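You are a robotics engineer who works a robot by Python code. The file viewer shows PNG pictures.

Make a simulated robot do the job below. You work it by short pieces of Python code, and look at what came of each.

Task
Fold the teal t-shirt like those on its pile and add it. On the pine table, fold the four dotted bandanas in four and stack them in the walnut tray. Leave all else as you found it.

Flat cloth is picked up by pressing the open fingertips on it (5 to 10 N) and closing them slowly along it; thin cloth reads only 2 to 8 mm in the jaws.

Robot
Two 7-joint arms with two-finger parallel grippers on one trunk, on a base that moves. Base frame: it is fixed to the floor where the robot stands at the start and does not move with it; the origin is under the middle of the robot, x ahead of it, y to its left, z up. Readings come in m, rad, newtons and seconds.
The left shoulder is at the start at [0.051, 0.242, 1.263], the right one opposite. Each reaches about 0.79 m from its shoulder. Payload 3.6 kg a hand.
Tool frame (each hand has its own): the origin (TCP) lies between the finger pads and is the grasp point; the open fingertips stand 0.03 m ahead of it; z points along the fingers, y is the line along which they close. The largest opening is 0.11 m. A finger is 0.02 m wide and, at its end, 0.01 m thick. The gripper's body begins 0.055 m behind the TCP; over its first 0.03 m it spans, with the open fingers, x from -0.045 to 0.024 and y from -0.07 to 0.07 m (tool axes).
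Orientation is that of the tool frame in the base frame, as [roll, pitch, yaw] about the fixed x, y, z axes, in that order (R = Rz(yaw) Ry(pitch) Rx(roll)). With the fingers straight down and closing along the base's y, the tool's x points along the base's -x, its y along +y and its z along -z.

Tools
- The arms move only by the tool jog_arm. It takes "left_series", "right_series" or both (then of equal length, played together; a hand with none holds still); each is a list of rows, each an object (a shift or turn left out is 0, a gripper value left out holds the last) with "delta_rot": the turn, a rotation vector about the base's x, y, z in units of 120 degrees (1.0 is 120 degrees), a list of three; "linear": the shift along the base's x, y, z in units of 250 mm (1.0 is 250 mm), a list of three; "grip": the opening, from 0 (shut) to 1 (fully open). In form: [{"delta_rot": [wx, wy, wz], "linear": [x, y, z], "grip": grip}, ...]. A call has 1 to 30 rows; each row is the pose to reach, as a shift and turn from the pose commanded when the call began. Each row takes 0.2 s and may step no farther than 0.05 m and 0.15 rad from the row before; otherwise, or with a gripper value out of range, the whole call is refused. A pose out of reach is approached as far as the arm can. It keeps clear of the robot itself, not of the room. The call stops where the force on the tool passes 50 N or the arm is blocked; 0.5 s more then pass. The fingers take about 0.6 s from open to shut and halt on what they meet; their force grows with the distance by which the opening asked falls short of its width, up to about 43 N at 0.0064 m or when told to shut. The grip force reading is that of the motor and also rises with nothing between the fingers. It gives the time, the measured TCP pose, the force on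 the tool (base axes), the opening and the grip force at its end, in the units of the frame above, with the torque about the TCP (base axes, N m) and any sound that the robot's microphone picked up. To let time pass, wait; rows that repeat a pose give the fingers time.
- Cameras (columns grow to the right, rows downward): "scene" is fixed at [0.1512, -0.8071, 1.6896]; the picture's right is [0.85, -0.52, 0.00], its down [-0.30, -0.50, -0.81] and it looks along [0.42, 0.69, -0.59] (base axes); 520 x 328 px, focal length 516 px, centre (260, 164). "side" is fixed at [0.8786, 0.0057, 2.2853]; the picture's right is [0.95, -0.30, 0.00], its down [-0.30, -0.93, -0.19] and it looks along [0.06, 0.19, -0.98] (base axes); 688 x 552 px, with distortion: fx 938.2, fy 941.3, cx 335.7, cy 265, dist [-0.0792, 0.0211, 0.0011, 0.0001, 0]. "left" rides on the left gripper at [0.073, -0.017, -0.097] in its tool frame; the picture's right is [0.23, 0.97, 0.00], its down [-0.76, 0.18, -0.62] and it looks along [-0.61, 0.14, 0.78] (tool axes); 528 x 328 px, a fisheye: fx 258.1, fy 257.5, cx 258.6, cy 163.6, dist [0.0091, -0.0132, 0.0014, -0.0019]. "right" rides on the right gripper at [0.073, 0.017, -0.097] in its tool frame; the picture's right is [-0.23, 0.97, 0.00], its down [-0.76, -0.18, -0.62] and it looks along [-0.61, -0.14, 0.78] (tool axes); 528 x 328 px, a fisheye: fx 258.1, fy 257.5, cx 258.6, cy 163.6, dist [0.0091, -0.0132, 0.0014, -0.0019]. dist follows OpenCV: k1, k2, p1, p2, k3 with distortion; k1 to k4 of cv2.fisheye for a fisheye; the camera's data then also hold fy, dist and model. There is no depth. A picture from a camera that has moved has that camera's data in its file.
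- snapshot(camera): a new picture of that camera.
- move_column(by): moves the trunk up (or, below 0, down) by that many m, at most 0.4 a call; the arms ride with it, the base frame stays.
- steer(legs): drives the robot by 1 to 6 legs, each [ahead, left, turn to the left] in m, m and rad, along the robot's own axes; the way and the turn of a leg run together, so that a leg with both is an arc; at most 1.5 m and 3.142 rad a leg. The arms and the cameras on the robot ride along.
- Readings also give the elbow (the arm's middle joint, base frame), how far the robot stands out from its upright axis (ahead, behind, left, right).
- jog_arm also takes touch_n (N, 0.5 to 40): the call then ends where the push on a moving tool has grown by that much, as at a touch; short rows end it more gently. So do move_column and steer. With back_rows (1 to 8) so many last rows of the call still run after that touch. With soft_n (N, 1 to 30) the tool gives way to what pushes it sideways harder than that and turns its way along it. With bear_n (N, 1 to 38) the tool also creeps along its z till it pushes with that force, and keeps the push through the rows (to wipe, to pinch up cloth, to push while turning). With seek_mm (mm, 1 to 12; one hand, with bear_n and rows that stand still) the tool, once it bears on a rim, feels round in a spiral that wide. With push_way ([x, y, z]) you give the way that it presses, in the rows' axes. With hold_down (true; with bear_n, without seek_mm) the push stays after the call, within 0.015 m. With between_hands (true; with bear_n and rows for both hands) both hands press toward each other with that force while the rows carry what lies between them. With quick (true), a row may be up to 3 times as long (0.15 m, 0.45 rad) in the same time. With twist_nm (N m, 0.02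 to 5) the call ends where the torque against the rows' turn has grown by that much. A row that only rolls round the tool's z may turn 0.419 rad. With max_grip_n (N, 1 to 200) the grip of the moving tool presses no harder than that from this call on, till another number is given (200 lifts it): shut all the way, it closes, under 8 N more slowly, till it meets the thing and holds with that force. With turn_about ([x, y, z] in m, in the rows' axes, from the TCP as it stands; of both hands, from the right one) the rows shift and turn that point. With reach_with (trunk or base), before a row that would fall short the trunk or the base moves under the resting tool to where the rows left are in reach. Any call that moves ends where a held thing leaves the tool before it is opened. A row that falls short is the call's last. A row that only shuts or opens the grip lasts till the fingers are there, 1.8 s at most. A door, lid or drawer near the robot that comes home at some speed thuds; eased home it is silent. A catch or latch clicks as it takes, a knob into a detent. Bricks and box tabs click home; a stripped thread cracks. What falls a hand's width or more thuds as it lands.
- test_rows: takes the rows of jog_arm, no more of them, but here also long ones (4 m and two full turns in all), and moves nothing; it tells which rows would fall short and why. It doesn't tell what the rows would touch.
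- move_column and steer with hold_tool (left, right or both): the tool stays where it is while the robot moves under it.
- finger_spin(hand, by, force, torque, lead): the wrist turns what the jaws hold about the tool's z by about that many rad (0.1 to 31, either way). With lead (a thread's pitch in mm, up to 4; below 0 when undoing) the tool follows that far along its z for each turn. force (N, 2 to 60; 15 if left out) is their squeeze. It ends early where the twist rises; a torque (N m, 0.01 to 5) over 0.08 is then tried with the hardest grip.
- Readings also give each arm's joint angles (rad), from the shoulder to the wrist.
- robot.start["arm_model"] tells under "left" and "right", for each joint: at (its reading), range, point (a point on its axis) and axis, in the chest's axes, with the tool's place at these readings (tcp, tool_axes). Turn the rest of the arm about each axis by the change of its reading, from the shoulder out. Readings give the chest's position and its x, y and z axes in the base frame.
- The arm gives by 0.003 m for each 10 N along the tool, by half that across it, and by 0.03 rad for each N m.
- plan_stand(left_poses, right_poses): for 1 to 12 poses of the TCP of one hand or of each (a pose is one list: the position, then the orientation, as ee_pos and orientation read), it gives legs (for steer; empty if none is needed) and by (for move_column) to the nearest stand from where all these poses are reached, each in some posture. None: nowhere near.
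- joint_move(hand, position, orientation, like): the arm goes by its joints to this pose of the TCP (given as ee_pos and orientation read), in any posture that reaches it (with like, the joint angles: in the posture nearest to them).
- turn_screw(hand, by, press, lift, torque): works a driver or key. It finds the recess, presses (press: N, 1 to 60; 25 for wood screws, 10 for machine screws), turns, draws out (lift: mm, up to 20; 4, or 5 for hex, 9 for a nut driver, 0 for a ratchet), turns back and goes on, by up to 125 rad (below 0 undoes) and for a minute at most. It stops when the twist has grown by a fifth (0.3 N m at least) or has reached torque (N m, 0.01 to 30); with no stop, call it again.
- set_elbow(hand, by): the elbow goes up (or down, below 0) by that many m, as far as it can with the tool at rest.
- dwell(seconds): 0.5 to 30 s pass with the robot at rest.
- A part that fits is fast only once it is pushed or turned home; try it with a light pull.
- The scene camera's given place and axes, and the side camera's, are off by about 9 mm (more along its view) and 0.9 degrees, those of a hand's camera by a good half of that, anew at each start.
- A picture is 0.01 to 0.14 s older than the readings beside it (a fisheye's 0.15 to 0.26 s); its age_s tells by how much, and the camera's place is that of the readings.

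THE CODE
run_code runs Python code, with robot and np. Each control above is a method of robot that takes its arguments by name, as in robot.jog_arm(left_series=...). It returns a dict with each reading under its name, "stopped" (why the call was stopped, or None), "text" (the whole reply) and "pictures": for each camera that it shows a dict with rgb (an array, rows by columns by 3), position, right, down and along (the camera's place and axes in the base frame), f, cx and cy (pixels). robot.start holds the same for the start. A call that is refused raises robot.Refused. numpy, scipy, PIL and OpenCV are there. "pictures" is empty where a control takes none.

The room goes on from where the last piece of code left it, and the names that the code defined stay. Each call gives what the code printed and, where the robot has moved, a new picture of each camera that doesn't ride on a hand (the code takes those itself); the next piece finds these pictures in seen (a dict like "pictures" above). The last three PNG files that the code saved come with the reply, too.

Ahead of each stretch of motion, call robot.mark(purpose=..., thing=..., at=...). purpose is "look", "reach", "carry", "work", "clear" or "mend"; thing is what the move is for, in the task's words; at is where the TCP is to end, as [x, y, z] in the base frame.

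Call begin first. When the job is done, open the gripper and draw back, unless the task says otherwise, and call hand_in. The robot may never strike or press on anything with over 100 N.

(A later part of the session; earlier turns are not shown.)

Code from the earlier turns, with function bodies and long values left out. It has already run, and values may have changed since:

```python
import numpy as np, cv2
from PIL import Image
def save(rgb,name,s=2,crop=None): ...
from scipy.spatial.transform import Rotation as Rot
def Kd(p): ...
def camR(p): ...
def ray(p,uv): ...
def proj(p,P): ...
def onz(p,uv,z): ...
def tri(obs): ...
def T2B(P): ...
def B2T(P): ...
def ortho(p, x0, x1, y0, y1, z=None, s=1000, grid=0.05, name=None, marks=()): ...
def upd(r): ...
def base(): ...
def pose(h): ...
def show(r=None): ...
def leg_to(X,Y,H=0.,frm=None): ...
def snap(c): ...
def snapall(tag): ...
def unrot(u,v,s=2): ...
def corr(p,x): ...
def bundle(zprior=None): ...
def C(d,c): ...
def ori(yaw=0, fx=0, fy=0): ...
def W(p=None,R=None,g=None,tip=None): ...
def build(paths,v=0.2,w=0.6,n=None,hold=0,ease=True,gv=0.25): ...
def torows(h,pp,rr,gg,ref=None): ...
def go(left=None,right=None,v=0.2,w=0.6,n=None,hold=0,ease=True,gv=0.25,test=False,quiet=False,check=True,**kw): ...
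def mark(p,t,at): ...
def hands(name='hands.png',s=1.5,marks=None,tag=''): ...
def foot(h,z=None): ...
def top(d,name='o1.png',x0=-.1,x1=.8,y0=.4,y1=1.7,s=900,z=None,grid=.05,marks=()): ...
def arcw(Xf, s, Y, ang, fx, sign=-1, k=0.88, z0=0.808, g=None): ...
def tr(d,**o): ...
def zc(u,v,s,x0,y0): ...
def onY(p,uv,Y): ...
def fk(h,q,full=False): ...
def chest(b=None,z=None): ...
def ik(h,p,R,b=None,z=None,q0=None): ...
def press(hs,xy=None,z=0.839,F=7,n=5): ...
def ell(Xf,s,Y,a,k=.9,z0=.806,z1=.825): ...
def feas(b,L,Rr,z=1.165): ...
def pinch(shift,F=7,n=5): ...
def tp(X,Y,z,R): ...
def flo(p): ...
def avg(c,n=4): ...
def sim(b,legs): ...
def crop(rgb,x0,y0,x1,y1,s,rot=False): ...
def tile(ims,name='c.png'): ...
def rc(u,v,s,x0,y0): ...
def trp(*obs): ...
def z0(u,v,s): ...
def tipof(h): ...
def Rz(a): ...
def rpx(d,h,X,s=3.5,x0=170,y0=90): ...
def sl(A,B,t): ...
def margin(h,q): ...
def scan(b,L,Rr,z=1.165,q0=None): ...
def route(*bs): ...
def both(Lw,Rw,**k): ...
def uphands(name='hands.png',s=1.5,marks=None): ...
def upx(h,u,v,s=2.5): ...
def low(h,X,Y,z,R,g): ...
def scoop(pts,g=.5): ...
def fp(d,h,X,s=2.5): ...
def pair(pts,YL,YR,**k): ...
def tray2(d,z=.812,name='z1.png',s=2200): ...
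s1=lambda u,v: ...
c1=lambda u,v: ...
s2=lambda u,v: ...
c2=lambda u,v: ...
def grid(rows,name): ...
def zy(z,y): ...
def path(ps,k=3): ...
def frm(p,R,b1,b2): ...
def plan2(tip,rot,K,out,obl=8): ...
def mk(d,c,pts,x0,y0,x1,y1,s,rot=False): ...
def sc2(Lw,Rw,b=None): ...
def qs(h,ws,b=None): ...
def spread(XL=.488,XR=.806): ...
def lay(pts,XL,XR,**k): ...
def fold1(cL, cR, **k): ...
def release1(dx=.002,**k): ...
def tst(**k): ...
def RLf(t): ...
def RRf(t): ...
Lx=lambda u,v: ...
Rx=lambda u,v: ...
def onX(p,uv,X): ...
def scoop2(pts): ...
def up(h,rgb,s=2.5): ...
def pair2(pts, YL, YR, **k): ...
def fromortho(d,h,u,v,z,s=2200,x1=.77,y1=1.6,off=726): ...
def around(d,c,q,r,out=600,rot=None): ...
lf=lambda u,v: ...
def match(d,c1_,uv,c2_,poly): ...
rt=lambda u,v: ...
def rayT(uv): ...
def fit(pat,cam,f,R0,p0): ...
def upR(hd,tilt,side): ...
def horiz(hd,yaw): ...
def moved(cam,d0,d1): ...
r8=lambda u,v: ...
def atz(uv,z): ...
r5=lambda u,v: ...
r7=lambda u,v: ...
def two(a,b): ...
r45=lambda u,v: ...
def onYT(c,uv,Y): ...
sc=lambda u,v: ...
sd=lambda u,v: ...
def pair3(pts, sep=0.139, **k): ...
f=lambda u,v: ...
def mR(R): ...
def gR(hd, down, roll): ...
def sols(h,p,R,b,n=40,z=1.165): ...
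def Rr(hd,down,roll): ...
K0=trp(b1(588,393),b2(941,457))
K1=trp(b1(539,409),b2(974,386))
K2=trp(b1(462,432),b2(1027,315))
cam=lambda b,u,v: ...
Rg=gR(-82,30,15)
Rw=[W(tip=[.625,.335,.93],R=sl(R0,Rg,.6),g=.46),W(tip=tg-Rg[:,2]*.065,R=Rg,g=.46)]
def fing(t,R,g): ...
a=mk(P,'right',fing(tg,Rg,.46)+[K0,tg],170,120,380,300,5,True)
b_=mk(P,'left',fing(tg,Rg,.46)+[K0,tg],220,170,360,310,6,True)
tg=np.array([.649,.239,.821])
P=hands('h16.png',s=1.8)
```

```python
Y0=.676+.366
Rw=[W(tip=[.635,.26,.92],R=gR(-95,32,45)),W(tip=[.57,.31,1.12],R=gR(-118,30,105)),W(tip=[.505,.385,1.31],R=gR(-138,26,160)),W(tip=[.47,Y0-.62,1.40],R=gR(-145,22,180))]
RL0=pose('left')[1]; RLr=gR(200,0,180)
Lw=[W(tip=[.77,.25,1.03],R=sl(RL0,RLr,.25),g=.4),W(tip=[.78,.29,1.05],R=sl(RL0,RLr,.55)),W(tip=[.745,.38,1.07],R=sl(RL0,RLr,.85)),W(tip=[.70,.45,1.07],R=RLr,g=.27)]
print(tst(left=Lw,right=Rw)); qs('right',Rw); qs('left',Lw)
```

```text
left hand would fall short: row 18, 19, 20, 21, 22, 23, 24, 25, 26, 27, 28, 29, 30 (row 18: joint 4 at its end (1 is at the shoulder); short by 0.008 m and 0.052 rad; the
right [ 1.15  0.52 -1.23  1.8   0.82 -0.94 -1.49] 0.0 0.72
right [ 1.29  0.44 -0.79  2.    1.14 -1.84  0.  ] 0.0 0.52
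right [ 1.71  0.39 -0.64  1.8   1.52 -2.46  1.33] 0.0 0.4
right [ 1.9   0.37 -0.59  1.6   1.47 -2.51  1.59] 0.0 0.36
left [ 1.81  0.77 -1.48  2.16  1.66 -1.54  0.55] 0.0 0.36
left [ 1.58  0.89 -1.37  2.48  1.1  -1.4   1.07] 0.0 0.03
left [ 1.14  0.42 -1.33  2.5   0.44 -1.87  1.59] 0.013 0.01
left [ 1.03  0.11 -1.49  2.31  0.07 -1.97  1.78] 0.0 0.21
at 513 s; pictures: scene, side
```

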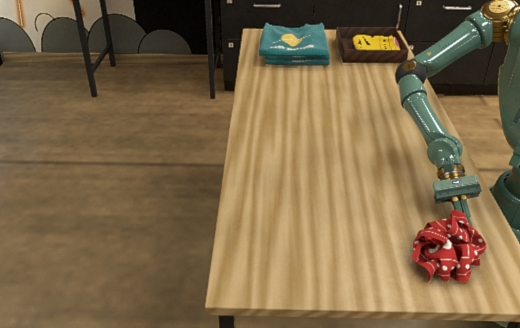

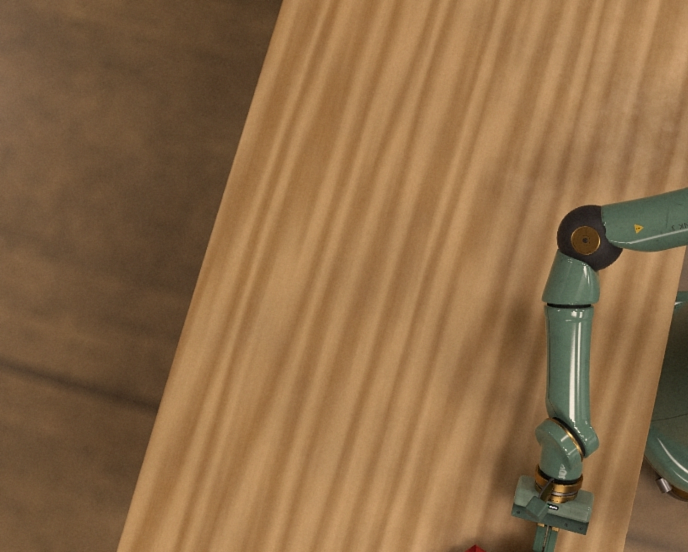

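```python
Lw=[W(tip=[.735,.225,1.03],R=sl(RL0,RLr,.15),g=.4),W(tip=[.725,.25,1.05],R=sl(RL0,RLr,.45)),W(tip=[.69,.36,1.06],R=sl(RL0,RLr,.82)),W(tip=[.665,.44,1.06],R=RLr,g=.27)]
t=tst(left=Lw,right=Rw); print(t)
if 'every row' in t:
    mark('carry','red bandana',[.47,Y0-.62,1.40])
    both(Lw,Rw,v=.2,w=.7)
    P=hands('h17.png',s=1.8)
    Image.fromarray(crop(P['scene']['rgb'],300,0,520,220,4)).save('sc10.png')
```

```text
right hand would fall short: row 27, 28, 29, 30 (row 27: joint 6, 7 at its end (1 is at the shoulder); short by 0.008 m and 1.71 rad; another posture of the arm reaches t
at 513 s; pictures: scene, side
```

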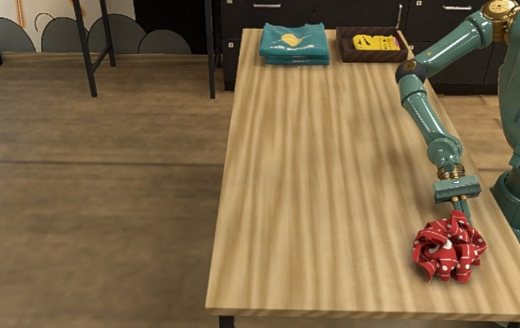

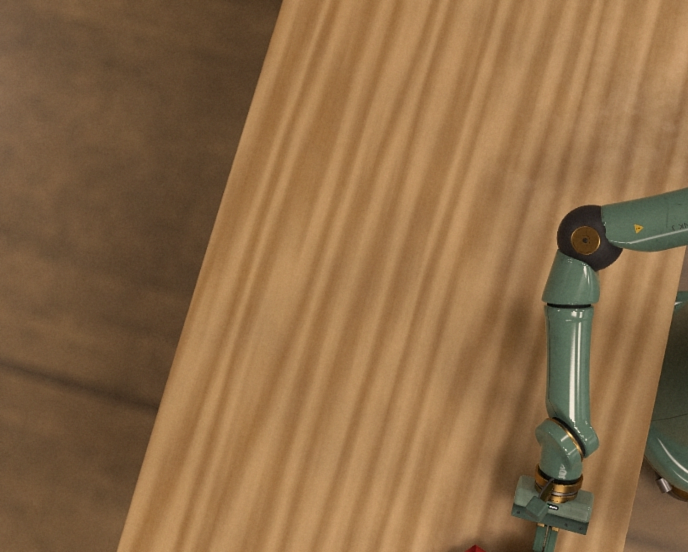

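```python
t=tst(left=Lw[:2],right=Rw[:2]); print(t)
if 'every row' in t:
    mark('carry','red bandana',[.47,Y0-.62,1.40])
    both(Lw[:2],Rw[:2],v=.2,w=.7,quiet=True)
    t=tst(left=Lw[2:],right=Rw[2:]); print(t)
    if 'every row' in t: both(Lw[2:],Rw[2:],v=.2,w=.7)
    P=hands('h17.png',s=1.8)
    Image.fromarray(crop(P['scene']['rgb'],300,0,520,220,4)).save('sc10.png')
```

```text
every row is in reach
every row is in reach
t 521.1 stop: None base [ 1.067  0.676 -2.378] chestz 1.166
  l [0.6938 0.4505 1.0601] z [-0.94 -0.34  0.  ] y [ 0.34 -0.94 -0.  ] F [0.4 0.9 0.6] gap 0.0314 gf 0.1 elb [0.94 0.24 1.12] q [1.63, 0.05, -1.88, 2.19, 0.55, -2.2, 2.54]
  r [0.4923 0.438  1.4111] z [-0.76 -0.53 -0.38] y [ 0.57 -0.82  0.  ] F [ 1.5 -0.5  0.4] gap 0.002 gf 39.8 elb [0.61 0.59 1.2 ] q [1.76, 0.04, -0.18, 1.61, 1.16, -2.75, 1.39]
at 522 s; pictures: scene, side, h17.png, sc10.png
```

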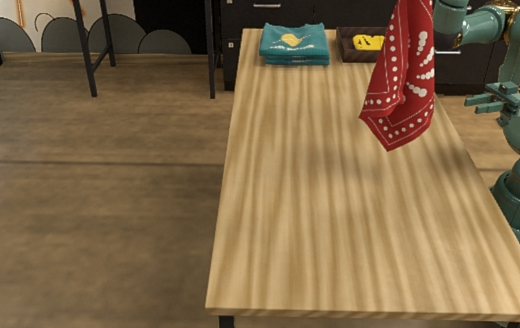

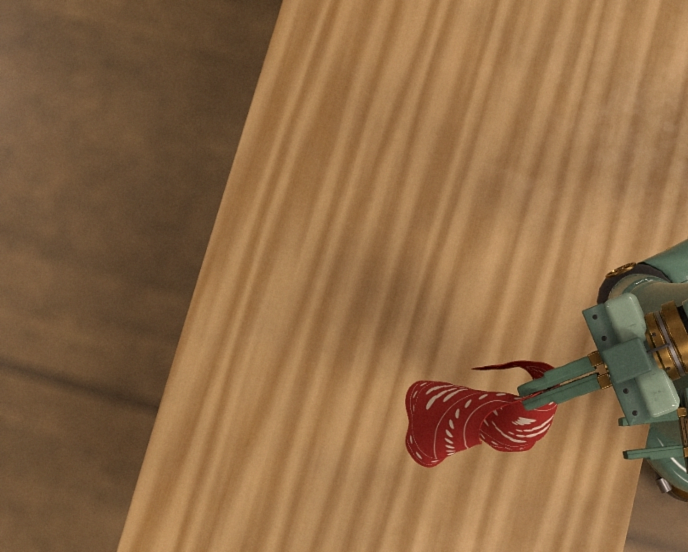

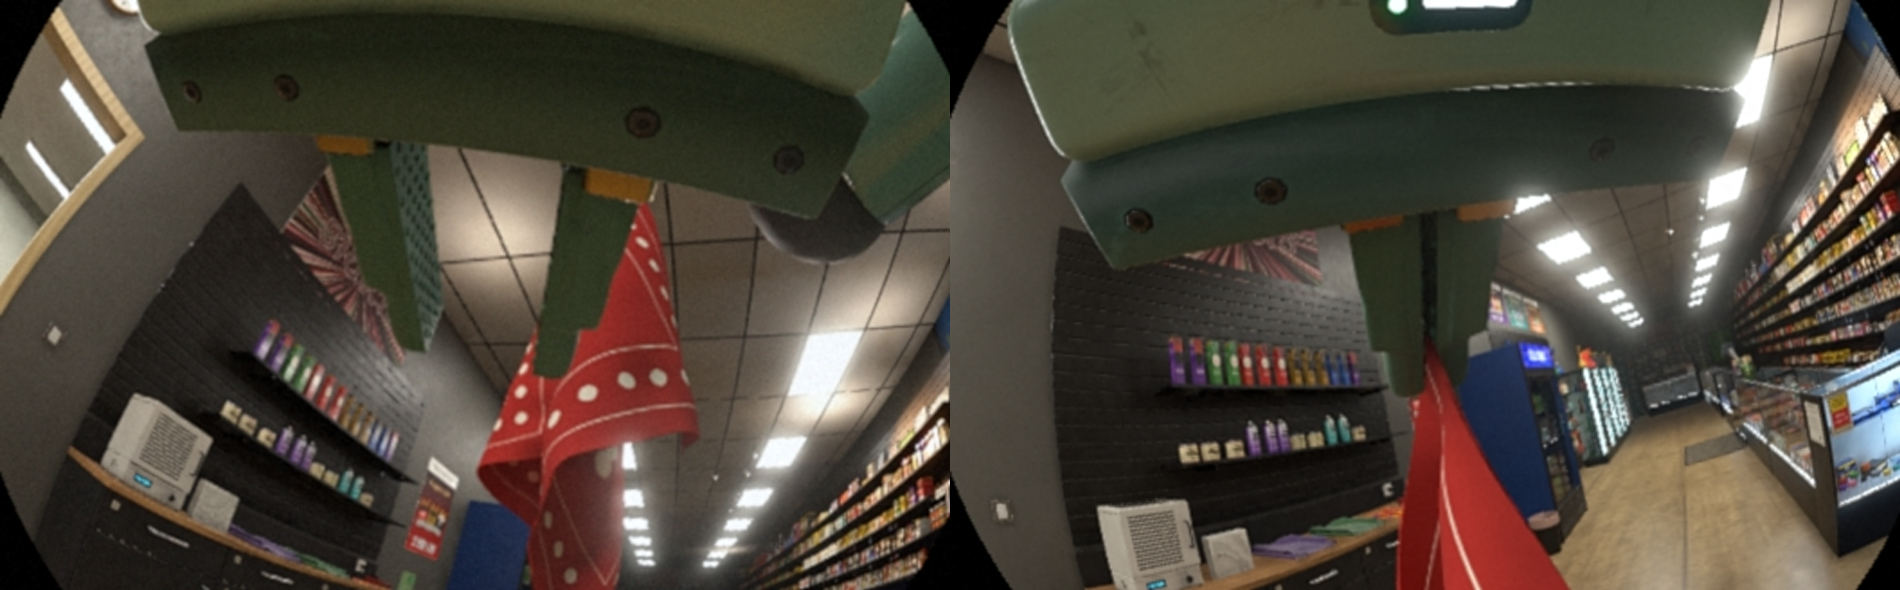

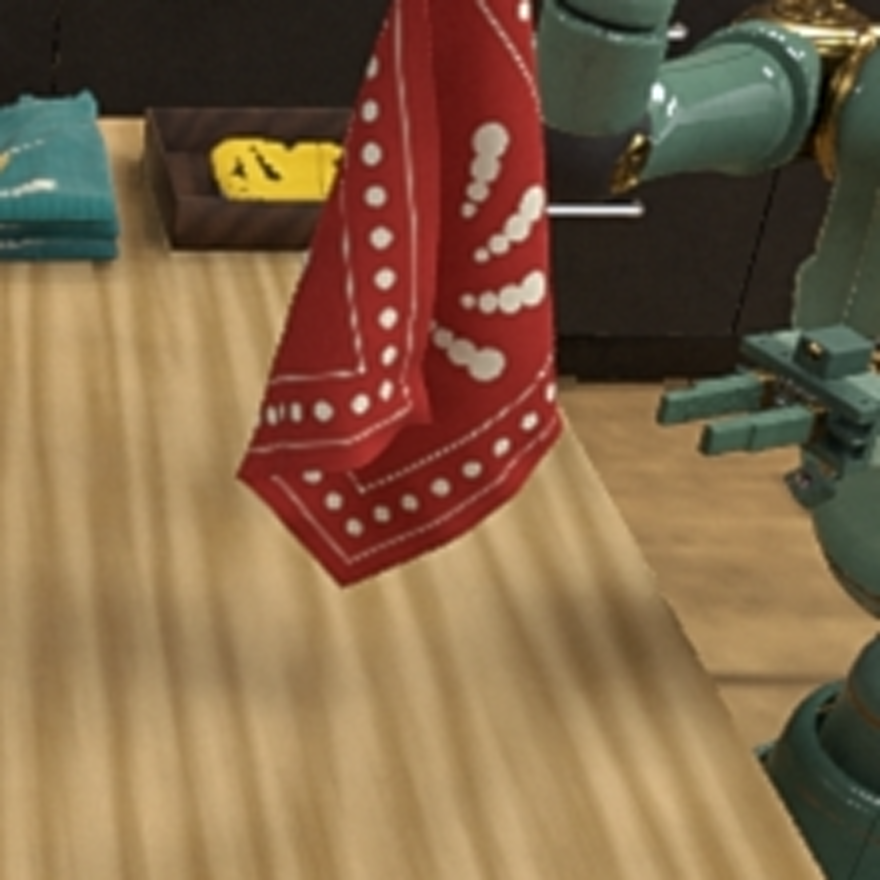

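```python
def Rn(phi,al,tilt=0):
    p,a=np.radians([phi,al]); e1=np.array([0,np.sin(p),-np.cos(p)]); e2=np.array([-1.,0,0])
    z=np.cos(a)*e2-np.sin(a)*e1; x=np.sin(a)*e2+np.cos(a)*e1
    return Rot.from_rotvec([0,-np.radians(tilt),0]).as_matrix()@np.c_[x,np.cross(z,x),z]
print(Rn(90,0,20).round(2),RRf(70).round(2))
for b in ([1.064,.366,135],[1.08,.36,135],[1.10,.38,145],[1.08,.33,125]):
  b=np.array([b[0],b[1],np.radians(b[2])]); print(b.round(2))
  for al in(25,10):
    q=np.array([1.0,.5,-1.5,2.3,0,-1.5,1.0]); s=''
    for X,Y,z,ph,ti in[(.806,.615,1.165,25,0),(.806,.77,1.04,30,0),(.806,.88,.93,30,0),(.806,.76,.88,60,8),(.806,.70,.82,85,15),(.87,.72,.83,85,15)]:
        q,e,er=ik('right',*tp(X,Y,z,Rn(ph,al,ti)),b,1.165,q0=q); s+=' | %s e%.3f m%.2f'%(q.round(1).tolist(),e+er*.1,margin('right',q))
    print(al,s.replace(' | ','\n     '))
a=crop(P['left']['rgb'],240,170,400,328,5,True); tile([a,crop(P['scene']['rgb'],370,60,440,130,11),crop(P['side']['rgb'],395,350,565,480,5)],'r6.png')
```

```text
[[ 0.    0.34 -0.94]
 [ 1.   -0.    0.  ]
 [-0.   -0.94 -0.34]] [[ 0.    0.34 -0.94]
 [ 1.   -0.    0.  ]
 [-0.   -0.94 -0.34]]
[1.06 0.37 2.36]
25 
     [0.9, 0.7, -1.2, 2.5, -0.9, -0.6, 1.4] e0.035 m0.01
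     [1.1, 1.1, -1.6, 2.1, -1.8, -0.8, 2.7] e0.000 m0.34
     [1.4, 0.9, -2.1, 1.6, -1.6, -1.4, 3.0] e0.019 m0.01
     [1.5, 0.8, -2.3, 1.8, -1.7, -1.1, 2.3] e0.000 m0.27
     [1.5, 0.8, -2.4, 1.9, -1.6, -0.8, 1.7] e0.000 m0.19
     [1.6, 0.9, -2.5, 2.0, -1.7, -0.8, 1.8] e0.000 m0.04
10 
     [1.1, 0.7, -1.3, 2.5, -0.4, -0.7, 1.3] e0.076 m0.01
     [1.0, 1.2, -1.4, 2.3, -1.2, -0.5, 2.0] e0.000 m0.20
     [1.2, 1.1, -1.7, 1.7, -1.9, -0.8, 2.9] e0.000 m0.08
     [1.1, 1.0, -1.7, 2.0, -1.6, -0.6, 1.8] e0.000 m0.51
     [1.2, 0.9, -2.0, 2.0, -1.1, -0.6, 0.9] e0.000 m0.47
     [1.2, 1.1, -2.1, 2.1, -1.4, -0.6, 1.1] e0.000 m0.38
[1.08 0.36 2.36]
25 
     [1.0, 0.7, -1.2, 2.5, -0.7, -0.6, 1.4] e0.022 m0.01
     [1.2, 1.0, -1.6, 2.0, -1.7, -0.8, 2.7] e0.000 m0.34
     [1.4, 0.9, -2.1, 1.5, -1.6, -1.3, 3.0] e0.021 m0.01
     [1.5, 0.8, -2.3, 1.7, -1.7, -1.1, 2.4] e0.000 m0.30
     [1.5, 0.7, -2.3, 1.8, -1.6, -0.7, 1.7] e0.000 m0.23
     [1.6, 0.9, -2.5, 1.9, -1.8, -0.8, 1.8] e0.000 m0.09
10 
     [1.2, 0.7, -1.3, 2.5, -0.2, -0.8, 1.2] e0.061 m0.01
     [1.0, 1.1, -1.4, 2.3, -1.2, -0.5, 2.0] e0.000 m0.25
     [1.2, 1.0, -1.7, 1.7, -1.9, -0.8, 2.9] e0.000 m0.07
     [1.1, 1.0, -1.8, 2.0, -1.5, -0.6, 1.8] e0.000 m0.55
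     [1.2, 0.8, -2.0, 2.0, -1.1, -0.6, 0.9] e0.000 m0.51
     [1.2, 1.0, -2.1, 2.1, -1.3, -0.6, 1.1] e0.000 m0.41
[1.1  0.38 2.53]
25 
     [0.8, 0.8, -1.1, 2.5, -0.9, -0.7, 1.4] e0.045 m0.01
     [0.9, 1.2, -1.3, 2.2, -1.7, -0.8, 2.5] e0.000 m0.33
     [1.3, 1.0, -2.0, 1.6, -1.6, -1.4, 3.0] e0.007 m0.01
     [1.4, 1.0, -2.2, 1.9, -1.7, -1.0, 2.2] e0.000 m0.37
     [1.4, 0.9, -2.3, 1.9, -1.5, -0.7, 1.5] e0.000 m0.28
     [1.5, 1.1, -2.4, 2.0, -1.7, -0.8, 1.6] e0.000 m0.15
10 
     [0.9, 0.7, -1.1, 2.5, -0.4, -0.9, 1.1] e0.087 m0.01
     [0.7, 1.3, -1.1, 2.4, -1.1, -0.6, 1.8] e0.000 m0.12
     [0.8, 1.2, -1.4, 1.8, -1.8, -0.8, 2.8] e0.000 m0.23
     [0.8, 1.1, -1.5, 2.1, -1.4, -0.6, 1.6] e0.000 m0.43
     [0.9, 1.0, -1.8, 2.1, -1.0, -0.7, 0.7] e0.000 m0.41
     [0.9, 1.2, -1.8, 2.2, -1.2, -0.7, 0.9] e0.000 m0.31
[1.08 0.33 2.18]
25 
     [1.0, 0.6, -1.1, 2.4, -0.4, -0.4, 1.1] e0.000 m0.11
     [0.6, 0.6, -0.7, 1.8, -0.5, 0.5, 0.5] e0.000 m0.71
     [0.8, 0.4, -0.8, 1.0, -0.6, 1.2, 0.1] e0.000 m0.83
     [0.6, 0.6, -0.9, 1.5, -0.8, 0.9, 0.0] e0.000 m0.96
     [0.7, 0.6, -1.1, 1.6, -1.1, 0.6, 0.0] e0.000 m0.91
     [0.6, 0.8, -1.0, 1.7, -1.0, 0.7, -0.1] e0.000 m0.80
10 
     [1.3, 0.6, -1.3, 2.5, 0.1, -0.9, 1.1] e0.009 m0.01
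     [0.8, 0.8, -1.0, 2.0, -0.3, 0.1, 0.7] e0.000 m0.49
     [0.8, 0.6, -0.9, 1.4, -0.4, 0.7, 0.3] e0.000 m1.03
     [0.7, 0.7, -1.0, 1.7, -0.6, 0.3, 0.2] e0.000 m0.77
     [0.8, 0.7, -1.4, 1.8, -0.7, 0.0, 0.0] e0.000 m0.70
     [0.7, 0.9, -1.2, 1.9, -0.7, 0.1, -0.0] e0.000 m0.59
at 522 s; pictures: none, as the robot has not moved
```

```python
for b in ([1.064,.366,135],):
  b=np.array([b[0],b[1],np.radians(b[2])])
  for ph,al in((135,45),(120,42),(110,35)):
    q=np.array([1.0,.5,-1.5,2.0,.3,-.8,0]); s=''
    for X,Y,z,p_,a_ in[(.806,.6,1.15,ph,al),(.806,.76,1.03,ph,al),(.806,.87,.93,ph,al),(.806,.76,.87,ph,al),(.806,.70,.82,110,32),(.86,.74,.84,110,32)]:
        q,e,er=ik('right',*tp(X,Y,z,Rn(p_,a_)),b,1.165,q0=q); s+='\n    %s e%.3f m%.2f'%(q.round(1).tolist(),e+er*.1,margin('right',q))
    print(ph,al,Rn(ph,al)[:,2].round(2),s)
tile([crop(P['left']['rgb'],250,170,400,328,4,True),crop(P['scene']['rgb'],370,60,440,130,9),crop(P['side']['rgb'],395,350,565,480,4)],'rr6.png')
```

```text
135 45 [-0.71 -0.5  -0.5 ] 
    [1.6, 0.7, -1.0, 2.4, 1.9, -1.2, -1.5] e0.000 m0.09
    [1.0, 1.0, -0.8, 2.1, 2.1, -1.1, -2.4] e0.000 m0.44
    [0.9, 0.9, -0.7, 1.6, 2.3, -1.3, -2.9] e0.000 m0.09
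    [0.7, 0.8, -0.8, 1.9, 2.0, -1.0, -2.8] e0.000 m0.16
    [0.2, 0.5, -0.4, 1.8, 2.0, -1.0, -3.0] e0.000 m0.01
    [0.1, 0.6, -0.2, 1.9, 2.2, -1.1, -3.0] e0.000 m0.01
120 42 [-0.74 -0.58 -0.33] 
    [1.4, 0.8, -0.9, 2.5, 1.7, -0.9, -1.5] e0.000 m0.06
    [0.9, 0.9, -0.6, 2.0, 2.3, -1.1, -2.5] e0.000 m0.49
    [0.8, 0.8, -0.6, 1.5, 2.5, -1.4, -2.9] e0.000 m0.13
    [0.5, 0.8, -0.6, 1.8, 2.2, -1.1, -2.9] e0.000 m0.09
    [0.2, 0.5, -0.4, 1.8, 2.0, -1.0, -3.0] e0.000 m0.01
    [0.1, 0.6, -0.2, 1.9, 2.2, -1.1, -3.0] e0.000 m0.01
110 35 [-0.82 -0.54 -0.2 ] 
    [2.2, 0.9, -1.9, 2.5, 0.2, -0.1, -0.2] e0.008 m0.01
    [1.8, 1.1, -2.0, 2.1, -0.1, 0.5, -0.7] e0.000 m0.45
    [1.6, 1.0, -1.9, 1.5, -0.1, 1.0, -1.1] e0.000 m0.64
    [1.3, 1.0, -1.8, 1.8, 0.0, 0.6, -1.2] e0.000 m0.73
    [1.0, 0.9, -1.6, 1.8, 0.2, 0.4, -1.4] e0.000 m0.71
    [1.0, 1.1, -1.7, 1.9, 0.1, 0.6, -1.4] e0.000 m0.65
at 522 s; pictures: rr6.png
```

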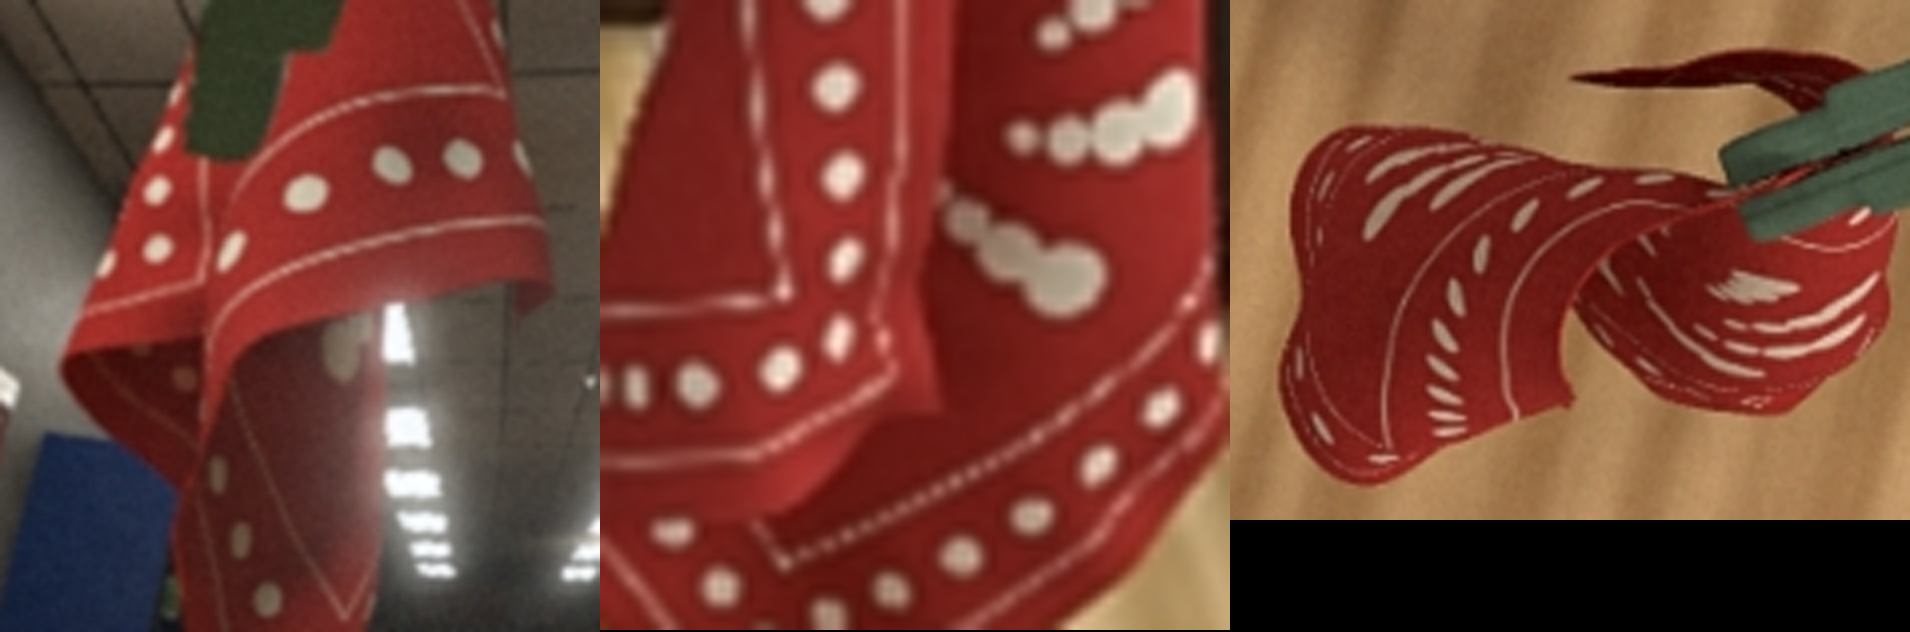

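```python
fl=lambda u,v: np.array(rc(u,v,4,250,170)); fs=lambda u,v: np.array(zc(u-600,v,9,370,60)); fd=lambda u,v: np.array(zc(u-1230,v,4,395,350))
print('line corner'); Lc=tr(P,left=fl(203,276),scene=fs(890,378))
print('tip'); Kt=tr(P,scene=fs(941,411),side=fd(1572,403))
print('dots'); 
for a,b_ in(((157,247),(840,340)),((157,190),(843,258)),((104,263),(780,367)),((163,138),(843,174))): tr(P,left=fl(*a),scene=fs(*b_))
print('dots alt')
for a,b_ in(((157,247),(780,367)),((157,190),(840,340))): tr(P,left=fl(*a),scene=fs(*b_))
print(tr(P,scene=fs(890,378),side=fd(1517,418)))
print(match(P,'left',fl(65,365),'scene',[fs(600,400),fs(600,500),fs(760,520)]))
```

```text
line corner
[0.482 0.401 1.1  ] [array([ 3.4, -6.3]), array([ 1.2, -3.6])]
tip
[0.489 0.377 1.094] [array([0.1, 0. ]), array([-0.2, -0.1])]
dots
[0.459 0.376 1.122] [array([ 2.3, -4.4]), array([ 0.9, -2.8])]
[0.455 0.37  1.148] [array([ 1.6, -3.8]), array([ 1.1, -2.4])]
[0.436 0.348 1.127] [array([ 1.7, -2.9]), array([ 0.6, -2.1])]
[0.451 0.367 1.173] [array([ 1.3, -3.6]), array([ 1.2, -2.3])]
dots alt
[0.443 0.368 1.124] [array([ 4. , -7.5]), array([ 1.7, -5.1])]
[0.46  0.37  1.135] [array([  4.7, -10.2]), array([ 2.7, -6.4])]
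[0.471 0.367 1.108] [array([0.2, 0. ]), array([-0.3, -0.2])]
[0.47118647 0.36735878 1.10822255]
(array([0.387, 0.321, 1.105]), np.float64(0.0))
at 522 s; pictures: none, as the robot has not moved
```

```python
P=snapall('')
tile([crop(P['left']['rgb'],250,170,400,328,4,True),crop(P['scene']['rgb'],370,60,440,130,9),crop(P['side']['rgb'],395,350,565,480,4)],'rr7.png')
```

```text
at 526 s; pictures: rr7.png
```

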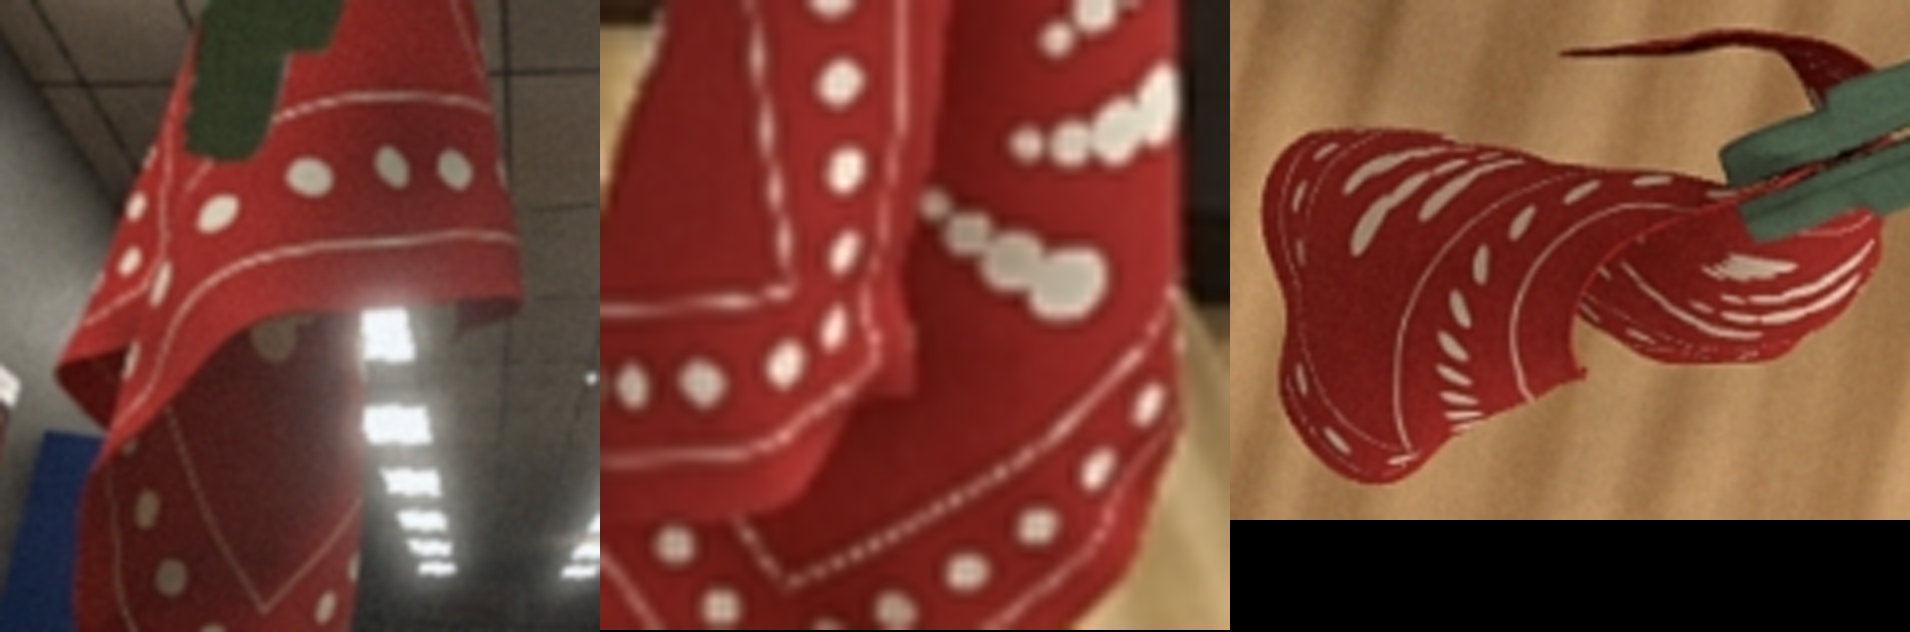

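```python
print('tip'); Kt=tr(P,scene=fs(914,392),side=fd(1585,378))
print('line corner'); Lc=tr(P,scene=fs(877,362),side=fd(1532,400))
print('inner corner'); tr(P,scene=fs(792,293),side=fd(1410,450))
for a,b_ in(((130,260),(833,330)),((136,205),(845,252))): tr(P,left=fl(*a),scene=fs(*b_))
edge=[fd(1585,378),fd(1572,345),fd(1580,295),fd(1610,255),fd(1660,225),fd(1730,200)]
for uv in[(913,330),(905,280),(925,200),(938,100),(944,20)]: print('edge2',match(P,'scene',fs(*uv),'side',edge))
hem=[fd(1578,315),fd(1620,345),fd(1660,362),fd(1720,364),fd(1785,357),fd(1830,325),fd(1870,275),fd(1882,230)]
for uv in[(105,465),(150,405),(200,350),(250,318),(320,305),(420,300),(515,298)]: print('hem',match(P,'left',fl(*uv),'side',hem))
for uv in[(862,398),(835,440),(800,490),(740,515)]: print('low',match(P,'scene',fs(*uv),'side',[fd(1585,378),fd(1530,402),fd(1450,435),fd(1410,475),fd(1370,485),fd(1320,468)]))
```

```text
tip
[0.488 0.386 1.094] [array([1.7, 0. ]), array([-2.8, -1.5])]
line corner
[0.472 0.374 1.109] [array([1.3, 0. ]), array([-2.2, -1.2])]
inner corner
[0.437 0.349 1.142] [array([0.5, 0. ]), array([-0.8, -0.4])]
[0.454 0.367 1.124] [array([ 0.6, -1.2]), array([ 0.2, -0.8])]
[0.452 0.364 1.148] [array([ 0.4, -0.8]), array([ 0.2, -0.6])]
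edge2 (array([0.483, 0.395, 1.108]), np.float64(0.0))
edge2 (array([0.481, 0.403, 1.119]), np.float64(0.0))
edge2 (array([0.478, 0.39 , 1.149]), np.float64(0.0))
edge2 (array([0.476, 0.386, 1.18 ]), np.float64(0.0))
edge2 (array([0.473, 0.384, 1.203]), np.float64(0.0))
hem (array([0.516, 0.4  , 1.037]), np.float64(0.0))
hem (array([0.577, 0.43 , 1.038]), np.float64(0.0))
hem (array([0.579, 0.439, 1.051]), np.float64(0.2))
hem (array([0.58 , 0.448, 1.058]), np.float64(0.1))
hem (array([0.579, 0.46 , 1.062]), np.float64(4.1))
hem (array([0.579, 0.47 , 1.063]), np.float64(24.5))
hem (array([0.582, 0.48 , 1.06 ]), np.float64(44.1))
low (array([0.463, 0.365, 1.104]), np.float64(0.0))
low (array([0.457, 0.359, 1.094]), np.float64(0.1))
low (array([0.445, 0.341, 1.088]), np.float64(0.0))
low (array([0.429, 0.336, 1.084]), np.float64(0.0))
at 526 s; pictures: none, as the robot has not moved
```

```python
E=np.array([.482,.397,1.111])
for hd in(165,160,155):
    R=gR(hd,0,180); z=R[:,2]; n=np.array([-z[1],z[0],0]); t=E+n*.016+z*.018
    Lw=[W(tip=t-z*.075,R=R,g=.42),W(tip=t,R=R)]
    print(hd,t.round(3),tst(left=Lw)); qs('left',Lw)
```

```text
165 [0.46  0.386 1.111] every row is in reach
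left [ 1.96  0.24 -2.03  1.61 -0.63 -0.55  2.76] 0.0 0.25
left [ 1.87  0.02 -1.96  1.24 -0.8  -0.39  2.85] 0.0 0.15
160 [0.46  0.388 1.111] every row is in reach
left [ 1.91  0.26 -1.97  1.53 -1.01 -0.41  2.99] 0.0 0.01
left [ 1.61  0.06 -1.54  1.17 -1.53 -0.04  2.99] 0.0 0.01
155 [0.459 0.39  1.111] every row is in reach
left [ 1.54  0.3  -1.45  1.44 -0.66  0.11  1.99] 0.0 0.7
left [ 1.52  0.03 -1.37  1.08 -0.7   0.22  1.88] 0.0 0.43
at 526 s; pictures: scene, side
```

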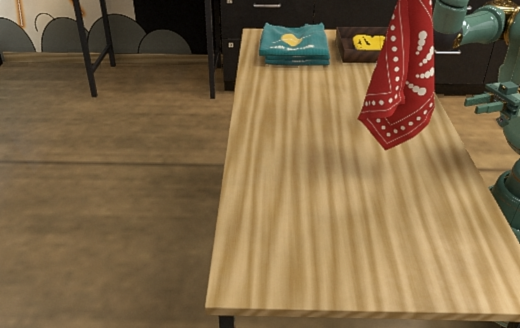

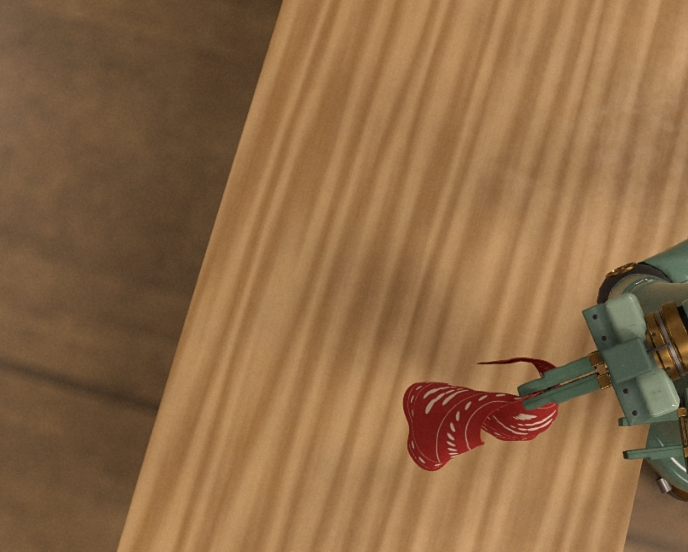

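```python
for hd,dn in((162,20),(162,28),(168,20)):
    R=gR(hd,dn,180); z=R[:,2]; n=np.array([-z[1],z[0],0]); n/=np.linalg.norm(n); t=E+[0,0,.004]+n*.016+z*.018
    Lw=[W(tip=t-z*.075,R=R,g=.42),W(tip=t,R=R)]
    print(hd,dn,t.round(3),tst(left=Lw)); qs('left',Lw)
```

```text
162 20 [0.461 0.387 1.109] every row is in reach
left [ 2.23  0.16 -2.11  1.5   0.2  -0.02  1.94] 0.0 0.46
left [ 2.11 -0.07 -2.12  1.14  0.19  0.08  1.93] 0.0 0.33
162 28 [0.462 0.387 1.107] every row is in reach
left [ 1.86  0.2  -1.48  1.4   1.67 -0.74  0.41] 0.0 0.6
left [ 1.78 -0.03 -1.46  1.06  1.71 -0.7   0.21] 0.0 0.37
168 20 [0.462 0.385 1.109] every row is in reach
left [ 2.26  0.15 -2.11  1.58  0.41 -0.22  1.91] 0.0 0.46
left [ 2.15 -0.09 -2.15  1.22  0.41 -0.09  1.88] 0.0 0.31
at 526 s; pictures: scene, side
```

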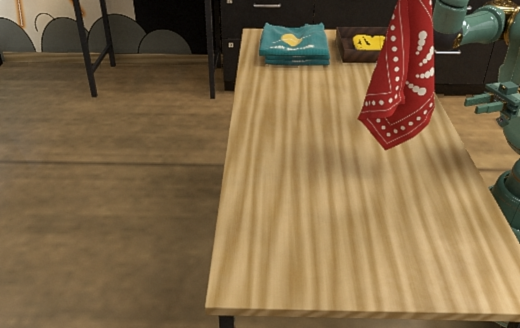

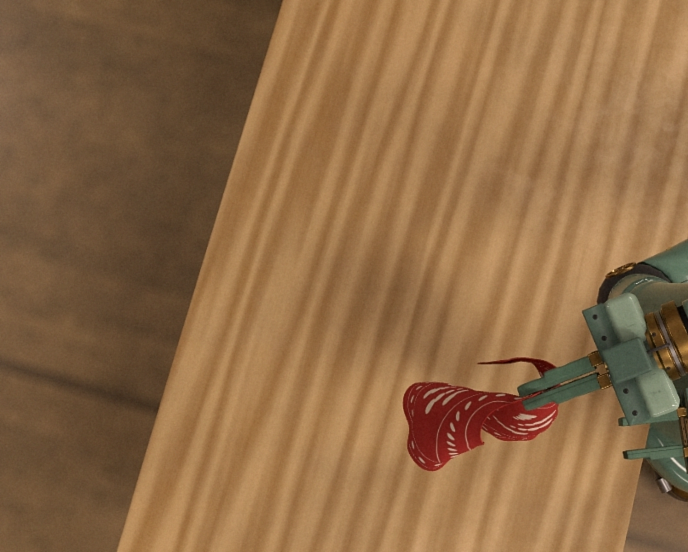

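```python
R=gR(163,27,180); z=R[:,2]; n=np.array([-z[1],z[0],0]); n/=np.linalg.norm(n); t2=E+[0,0,.006]+n*.016+z*.02; RL2=R
Lw=[W(tip=[.62,.375,1.12],R=gR(180,24,180),g=.36),W(tip=t2-z*.07+n*.006,R=R,g=.42)]
print(t2.round(3),tst(left=Lw)); qs('left',Lw)
mark('reach','red bandana',t2)
go(left=Lw,v=.15,w=.6)
P=snapall('')
tile([mk(P,'left',fing(t2,RL2,.42)+[E],170,130,380,328,3.4,True),crop(P['scene']['rgb'],370,50,470,130,7),crop(P['side']['rgb'],395,350,600,520,3)],'rr8.png')
```

```text
[0.46  0.387 1.108] every row is in reach
left [ 2.13  0.37 -1.82  2.02  0.88 -0.91  1.74] 0.0 0.49
left [ 2.01  0.19 -1.72  1.38  1.76 -0.52  0.38] 0.0 0.59
t 528.4 stop: None base [ 1.067  0.676 -2.376] chestz 1.1657
  l [0.5433 0.3552 1.1542] z [-0.85  0.26 -0.45] y [-0.29 -0.96 -0.  ] F [0.3 0.6 0.4] gap 0.0452 gf 0.0 elb [0.97 0.31 1.36] q [2.48, -0.07, -2.46, 1.4, 1.08, 0.27, 1.31]
  r [0.4925 0.4378 1.4108] z [-0.76 -0.53 -0.38] y [ 0.57 -0.82  0.  ] F [ 0.9 -0.5  0.1] gap 0.002 gf 39.8 elb [0.61 0.59 1.2 ] q [1.76, 0.04, -0.18, 1.61, 1.16, -2.76, 1.39]
at 529 s; pictures: scene, side
```

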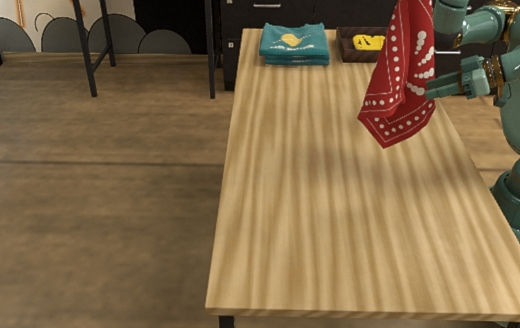

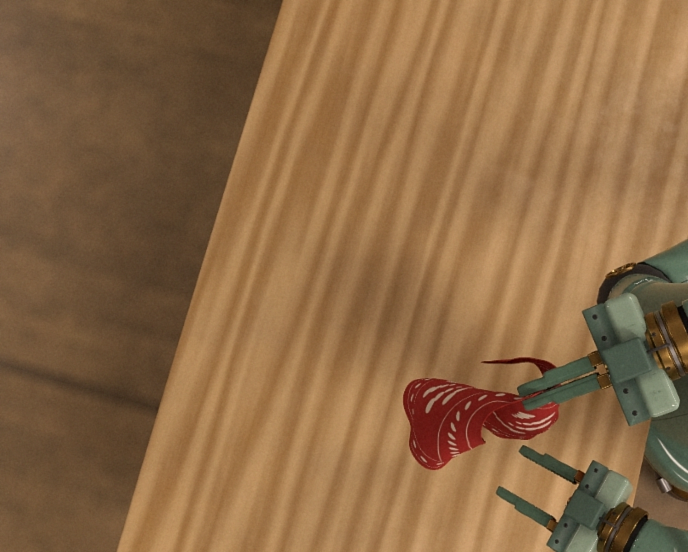

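```python
P=snapall('')
tile([mk(P,'left',fing(t2,RL2,.42)+[E],170,130,380,328,3.4,True),crop(P['scene']['rgb'],370,50,470,130,6),crop(P['side']['rgb'],395,350,600,520,3)],'rr9.png')
```

```text
at 529 s; pictures: rr9.png
```

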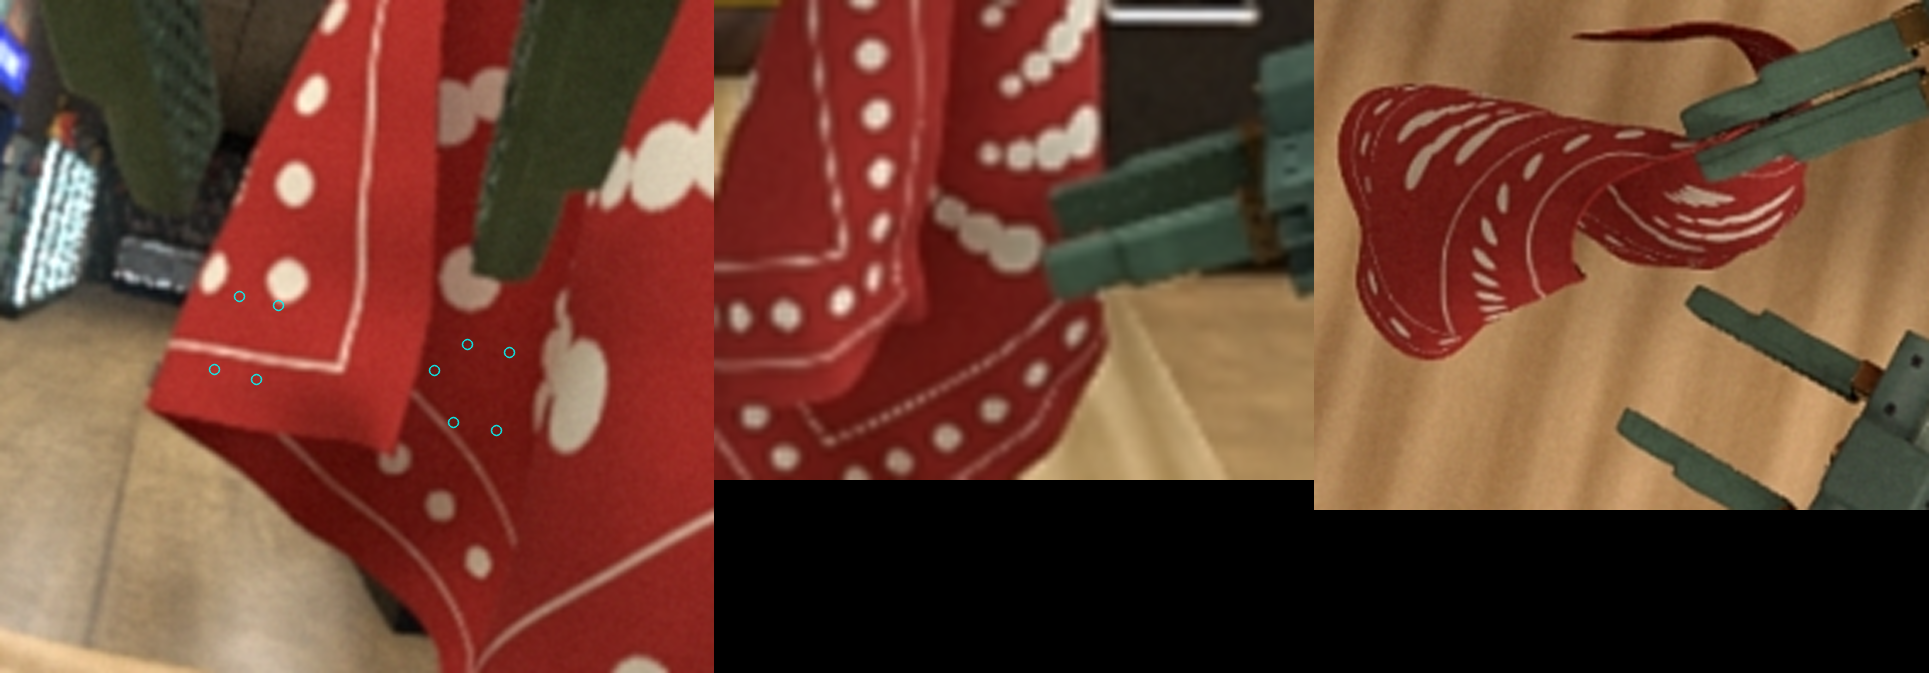

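```python
fl=lambda u,v: np.array(rc(u,v,3.4,170,130)); fs=lambda u,v: np.array(zc(u-714,v,6,370,50)); fd=lambda u,v: np.array(zc(u-1314,v,3,395,350))
Kt=tr(P,left=fl(391,452),scene=fs(924,320),side=fd(1585,278))
Lc=tr(P,left=fl(343,369),scene=fs(905,297),side=fd(1541,296))
tr(P,left=fl(343,369),scene=fs(905,297))
for a,b_ in(((287,280),(873,278)),((287,280),(841,301)),((294,185),(880,226)),((213,273),(841,301)),((311,95),(880,173))): tr(P,left=fl(*a),scene=fs(*b_))
edge=[fd(1585,278),fd(1573,250),fd(1576,215),fd(1600,180),fd(1650,155)]
for uv in[(410,395),(428,330),(435,260),(438,150)]: print('edge2',match(P,'left',fl(*uv),'side',edge))
print('petal'); tr(P,left=fl(470,278),scene=fs(1018,248)); tr(P,left=fl(575,395),scene=fs(1018,248))
pat=[((343,369),.018,.018),((287,280),.037,.037),((294,185),.037,.0605),((213,273),.0605,.037),((391,452),0,0)]
fit(pat,C(P,'left'),fl,np.array([[-.8,0,-.6],[-.6,0,.8],[0,1,0]]),Kt)
```

```text
[0.489 0.389 1.093] [array([ 0.6, -0. ]), array([ 1.8, -0. ]), array([-2.9, -1.8])]
[0.474 0.378 1.108] [array([1.9, 1.7]), array([0.7, 0.5]), array([-0.4, -2.2])]
[0.473 0.38  1.107] [array([-0.6,  0.7]), array([-0. ,  0.3])]
[0.454 0.366 1.123] [array([-0.2,  0.2]), array([-0. ,  0.1])]
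[0.443 0.366 1.119] [array([ 3.5, -4.3]), array([ 0.2, -2. ])]
[0.453 0.364 1.147] [array([-0.7,  0.9]), array([-0.1,  0.4])]
[0.439 0.35  1.121] [array([-0.4,  0.5]), array([-0. ,  0.2])]
[0.449 0.363 1.17 ] [array([-0.6,  0.8]), array([-0.1,  0.3])]
edge2 (array([0.488, 0.391, 1.106]), np.float64(0.1))
edge2 (array([0.484, 0.393, 1.119]), np.float64(0.0))
edge2 (array([0.482, 0.392, 1.134]), np.float64(0.0))
edge2 (array([0.481, 0.389, 1.157]), np.float64(0.0))
petal
[0.517 0.388 1.129] [array([ 1.9, -2.6]), array([ 0.2, -0.8])]
[0.524 0.41  1.115] [array([-0.9,  1.3]), array([-0.1,  0.4])]
corner [0.469 0.397 1.089] along lower edge [-0.71 -0.7  -0.08] up [-0.02 -0.09  1.  ] rms 0.79
at 529 s; pictures: none, as the robot has not moved
```

```python
t2=np.array([.468,.384,1.107])
mark('reach','red bandana',t2)
go(left=[W(tip=t2-RL2[:,2]*.03+[0,.001,0],R=RL2,g=.42),W(tip=t2,R=RL2,g=.42)],v=.06)
P=snapall('')
tile([crop(P['left']['rgb'],170,130,380,328,3.4,True),crop(P['scene']['rgb'],370,50,470,130,6),crop(P['side']['rgb'],395,350,600,520,3)],'rr10.png')
```

```text
t 531.3 stop: None base [ 1.067  0.676 -2.378] chestz 1.1659
  l [0.4933 0.3756 1.12  ] z [-0.85  0.26 -0.45] y [-0.29 -0.96  0.  ] F [0.5 0.8 0.8] gap 0.0452 gf 0.0 elb [0.93 0.33 1.31] q [2.33, -0.22, -2.46, 1.15, 0.89, 0.26, 1.51]
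  r [0.4924 0.4377 1.4108] z [-0.76 -0.53 -0.38] y [ 0.57 -0.82  0.  ] F [ 1.4 -0.4  0. ] gap 0.002 gf 39.8 elb [0.61 0.59 1.2 ] q [1.76, 0.04, -0.18, 1.61, 1.16, -2.76, 1.39]
at 532 s; pictures: scene, side, rr10.png
```

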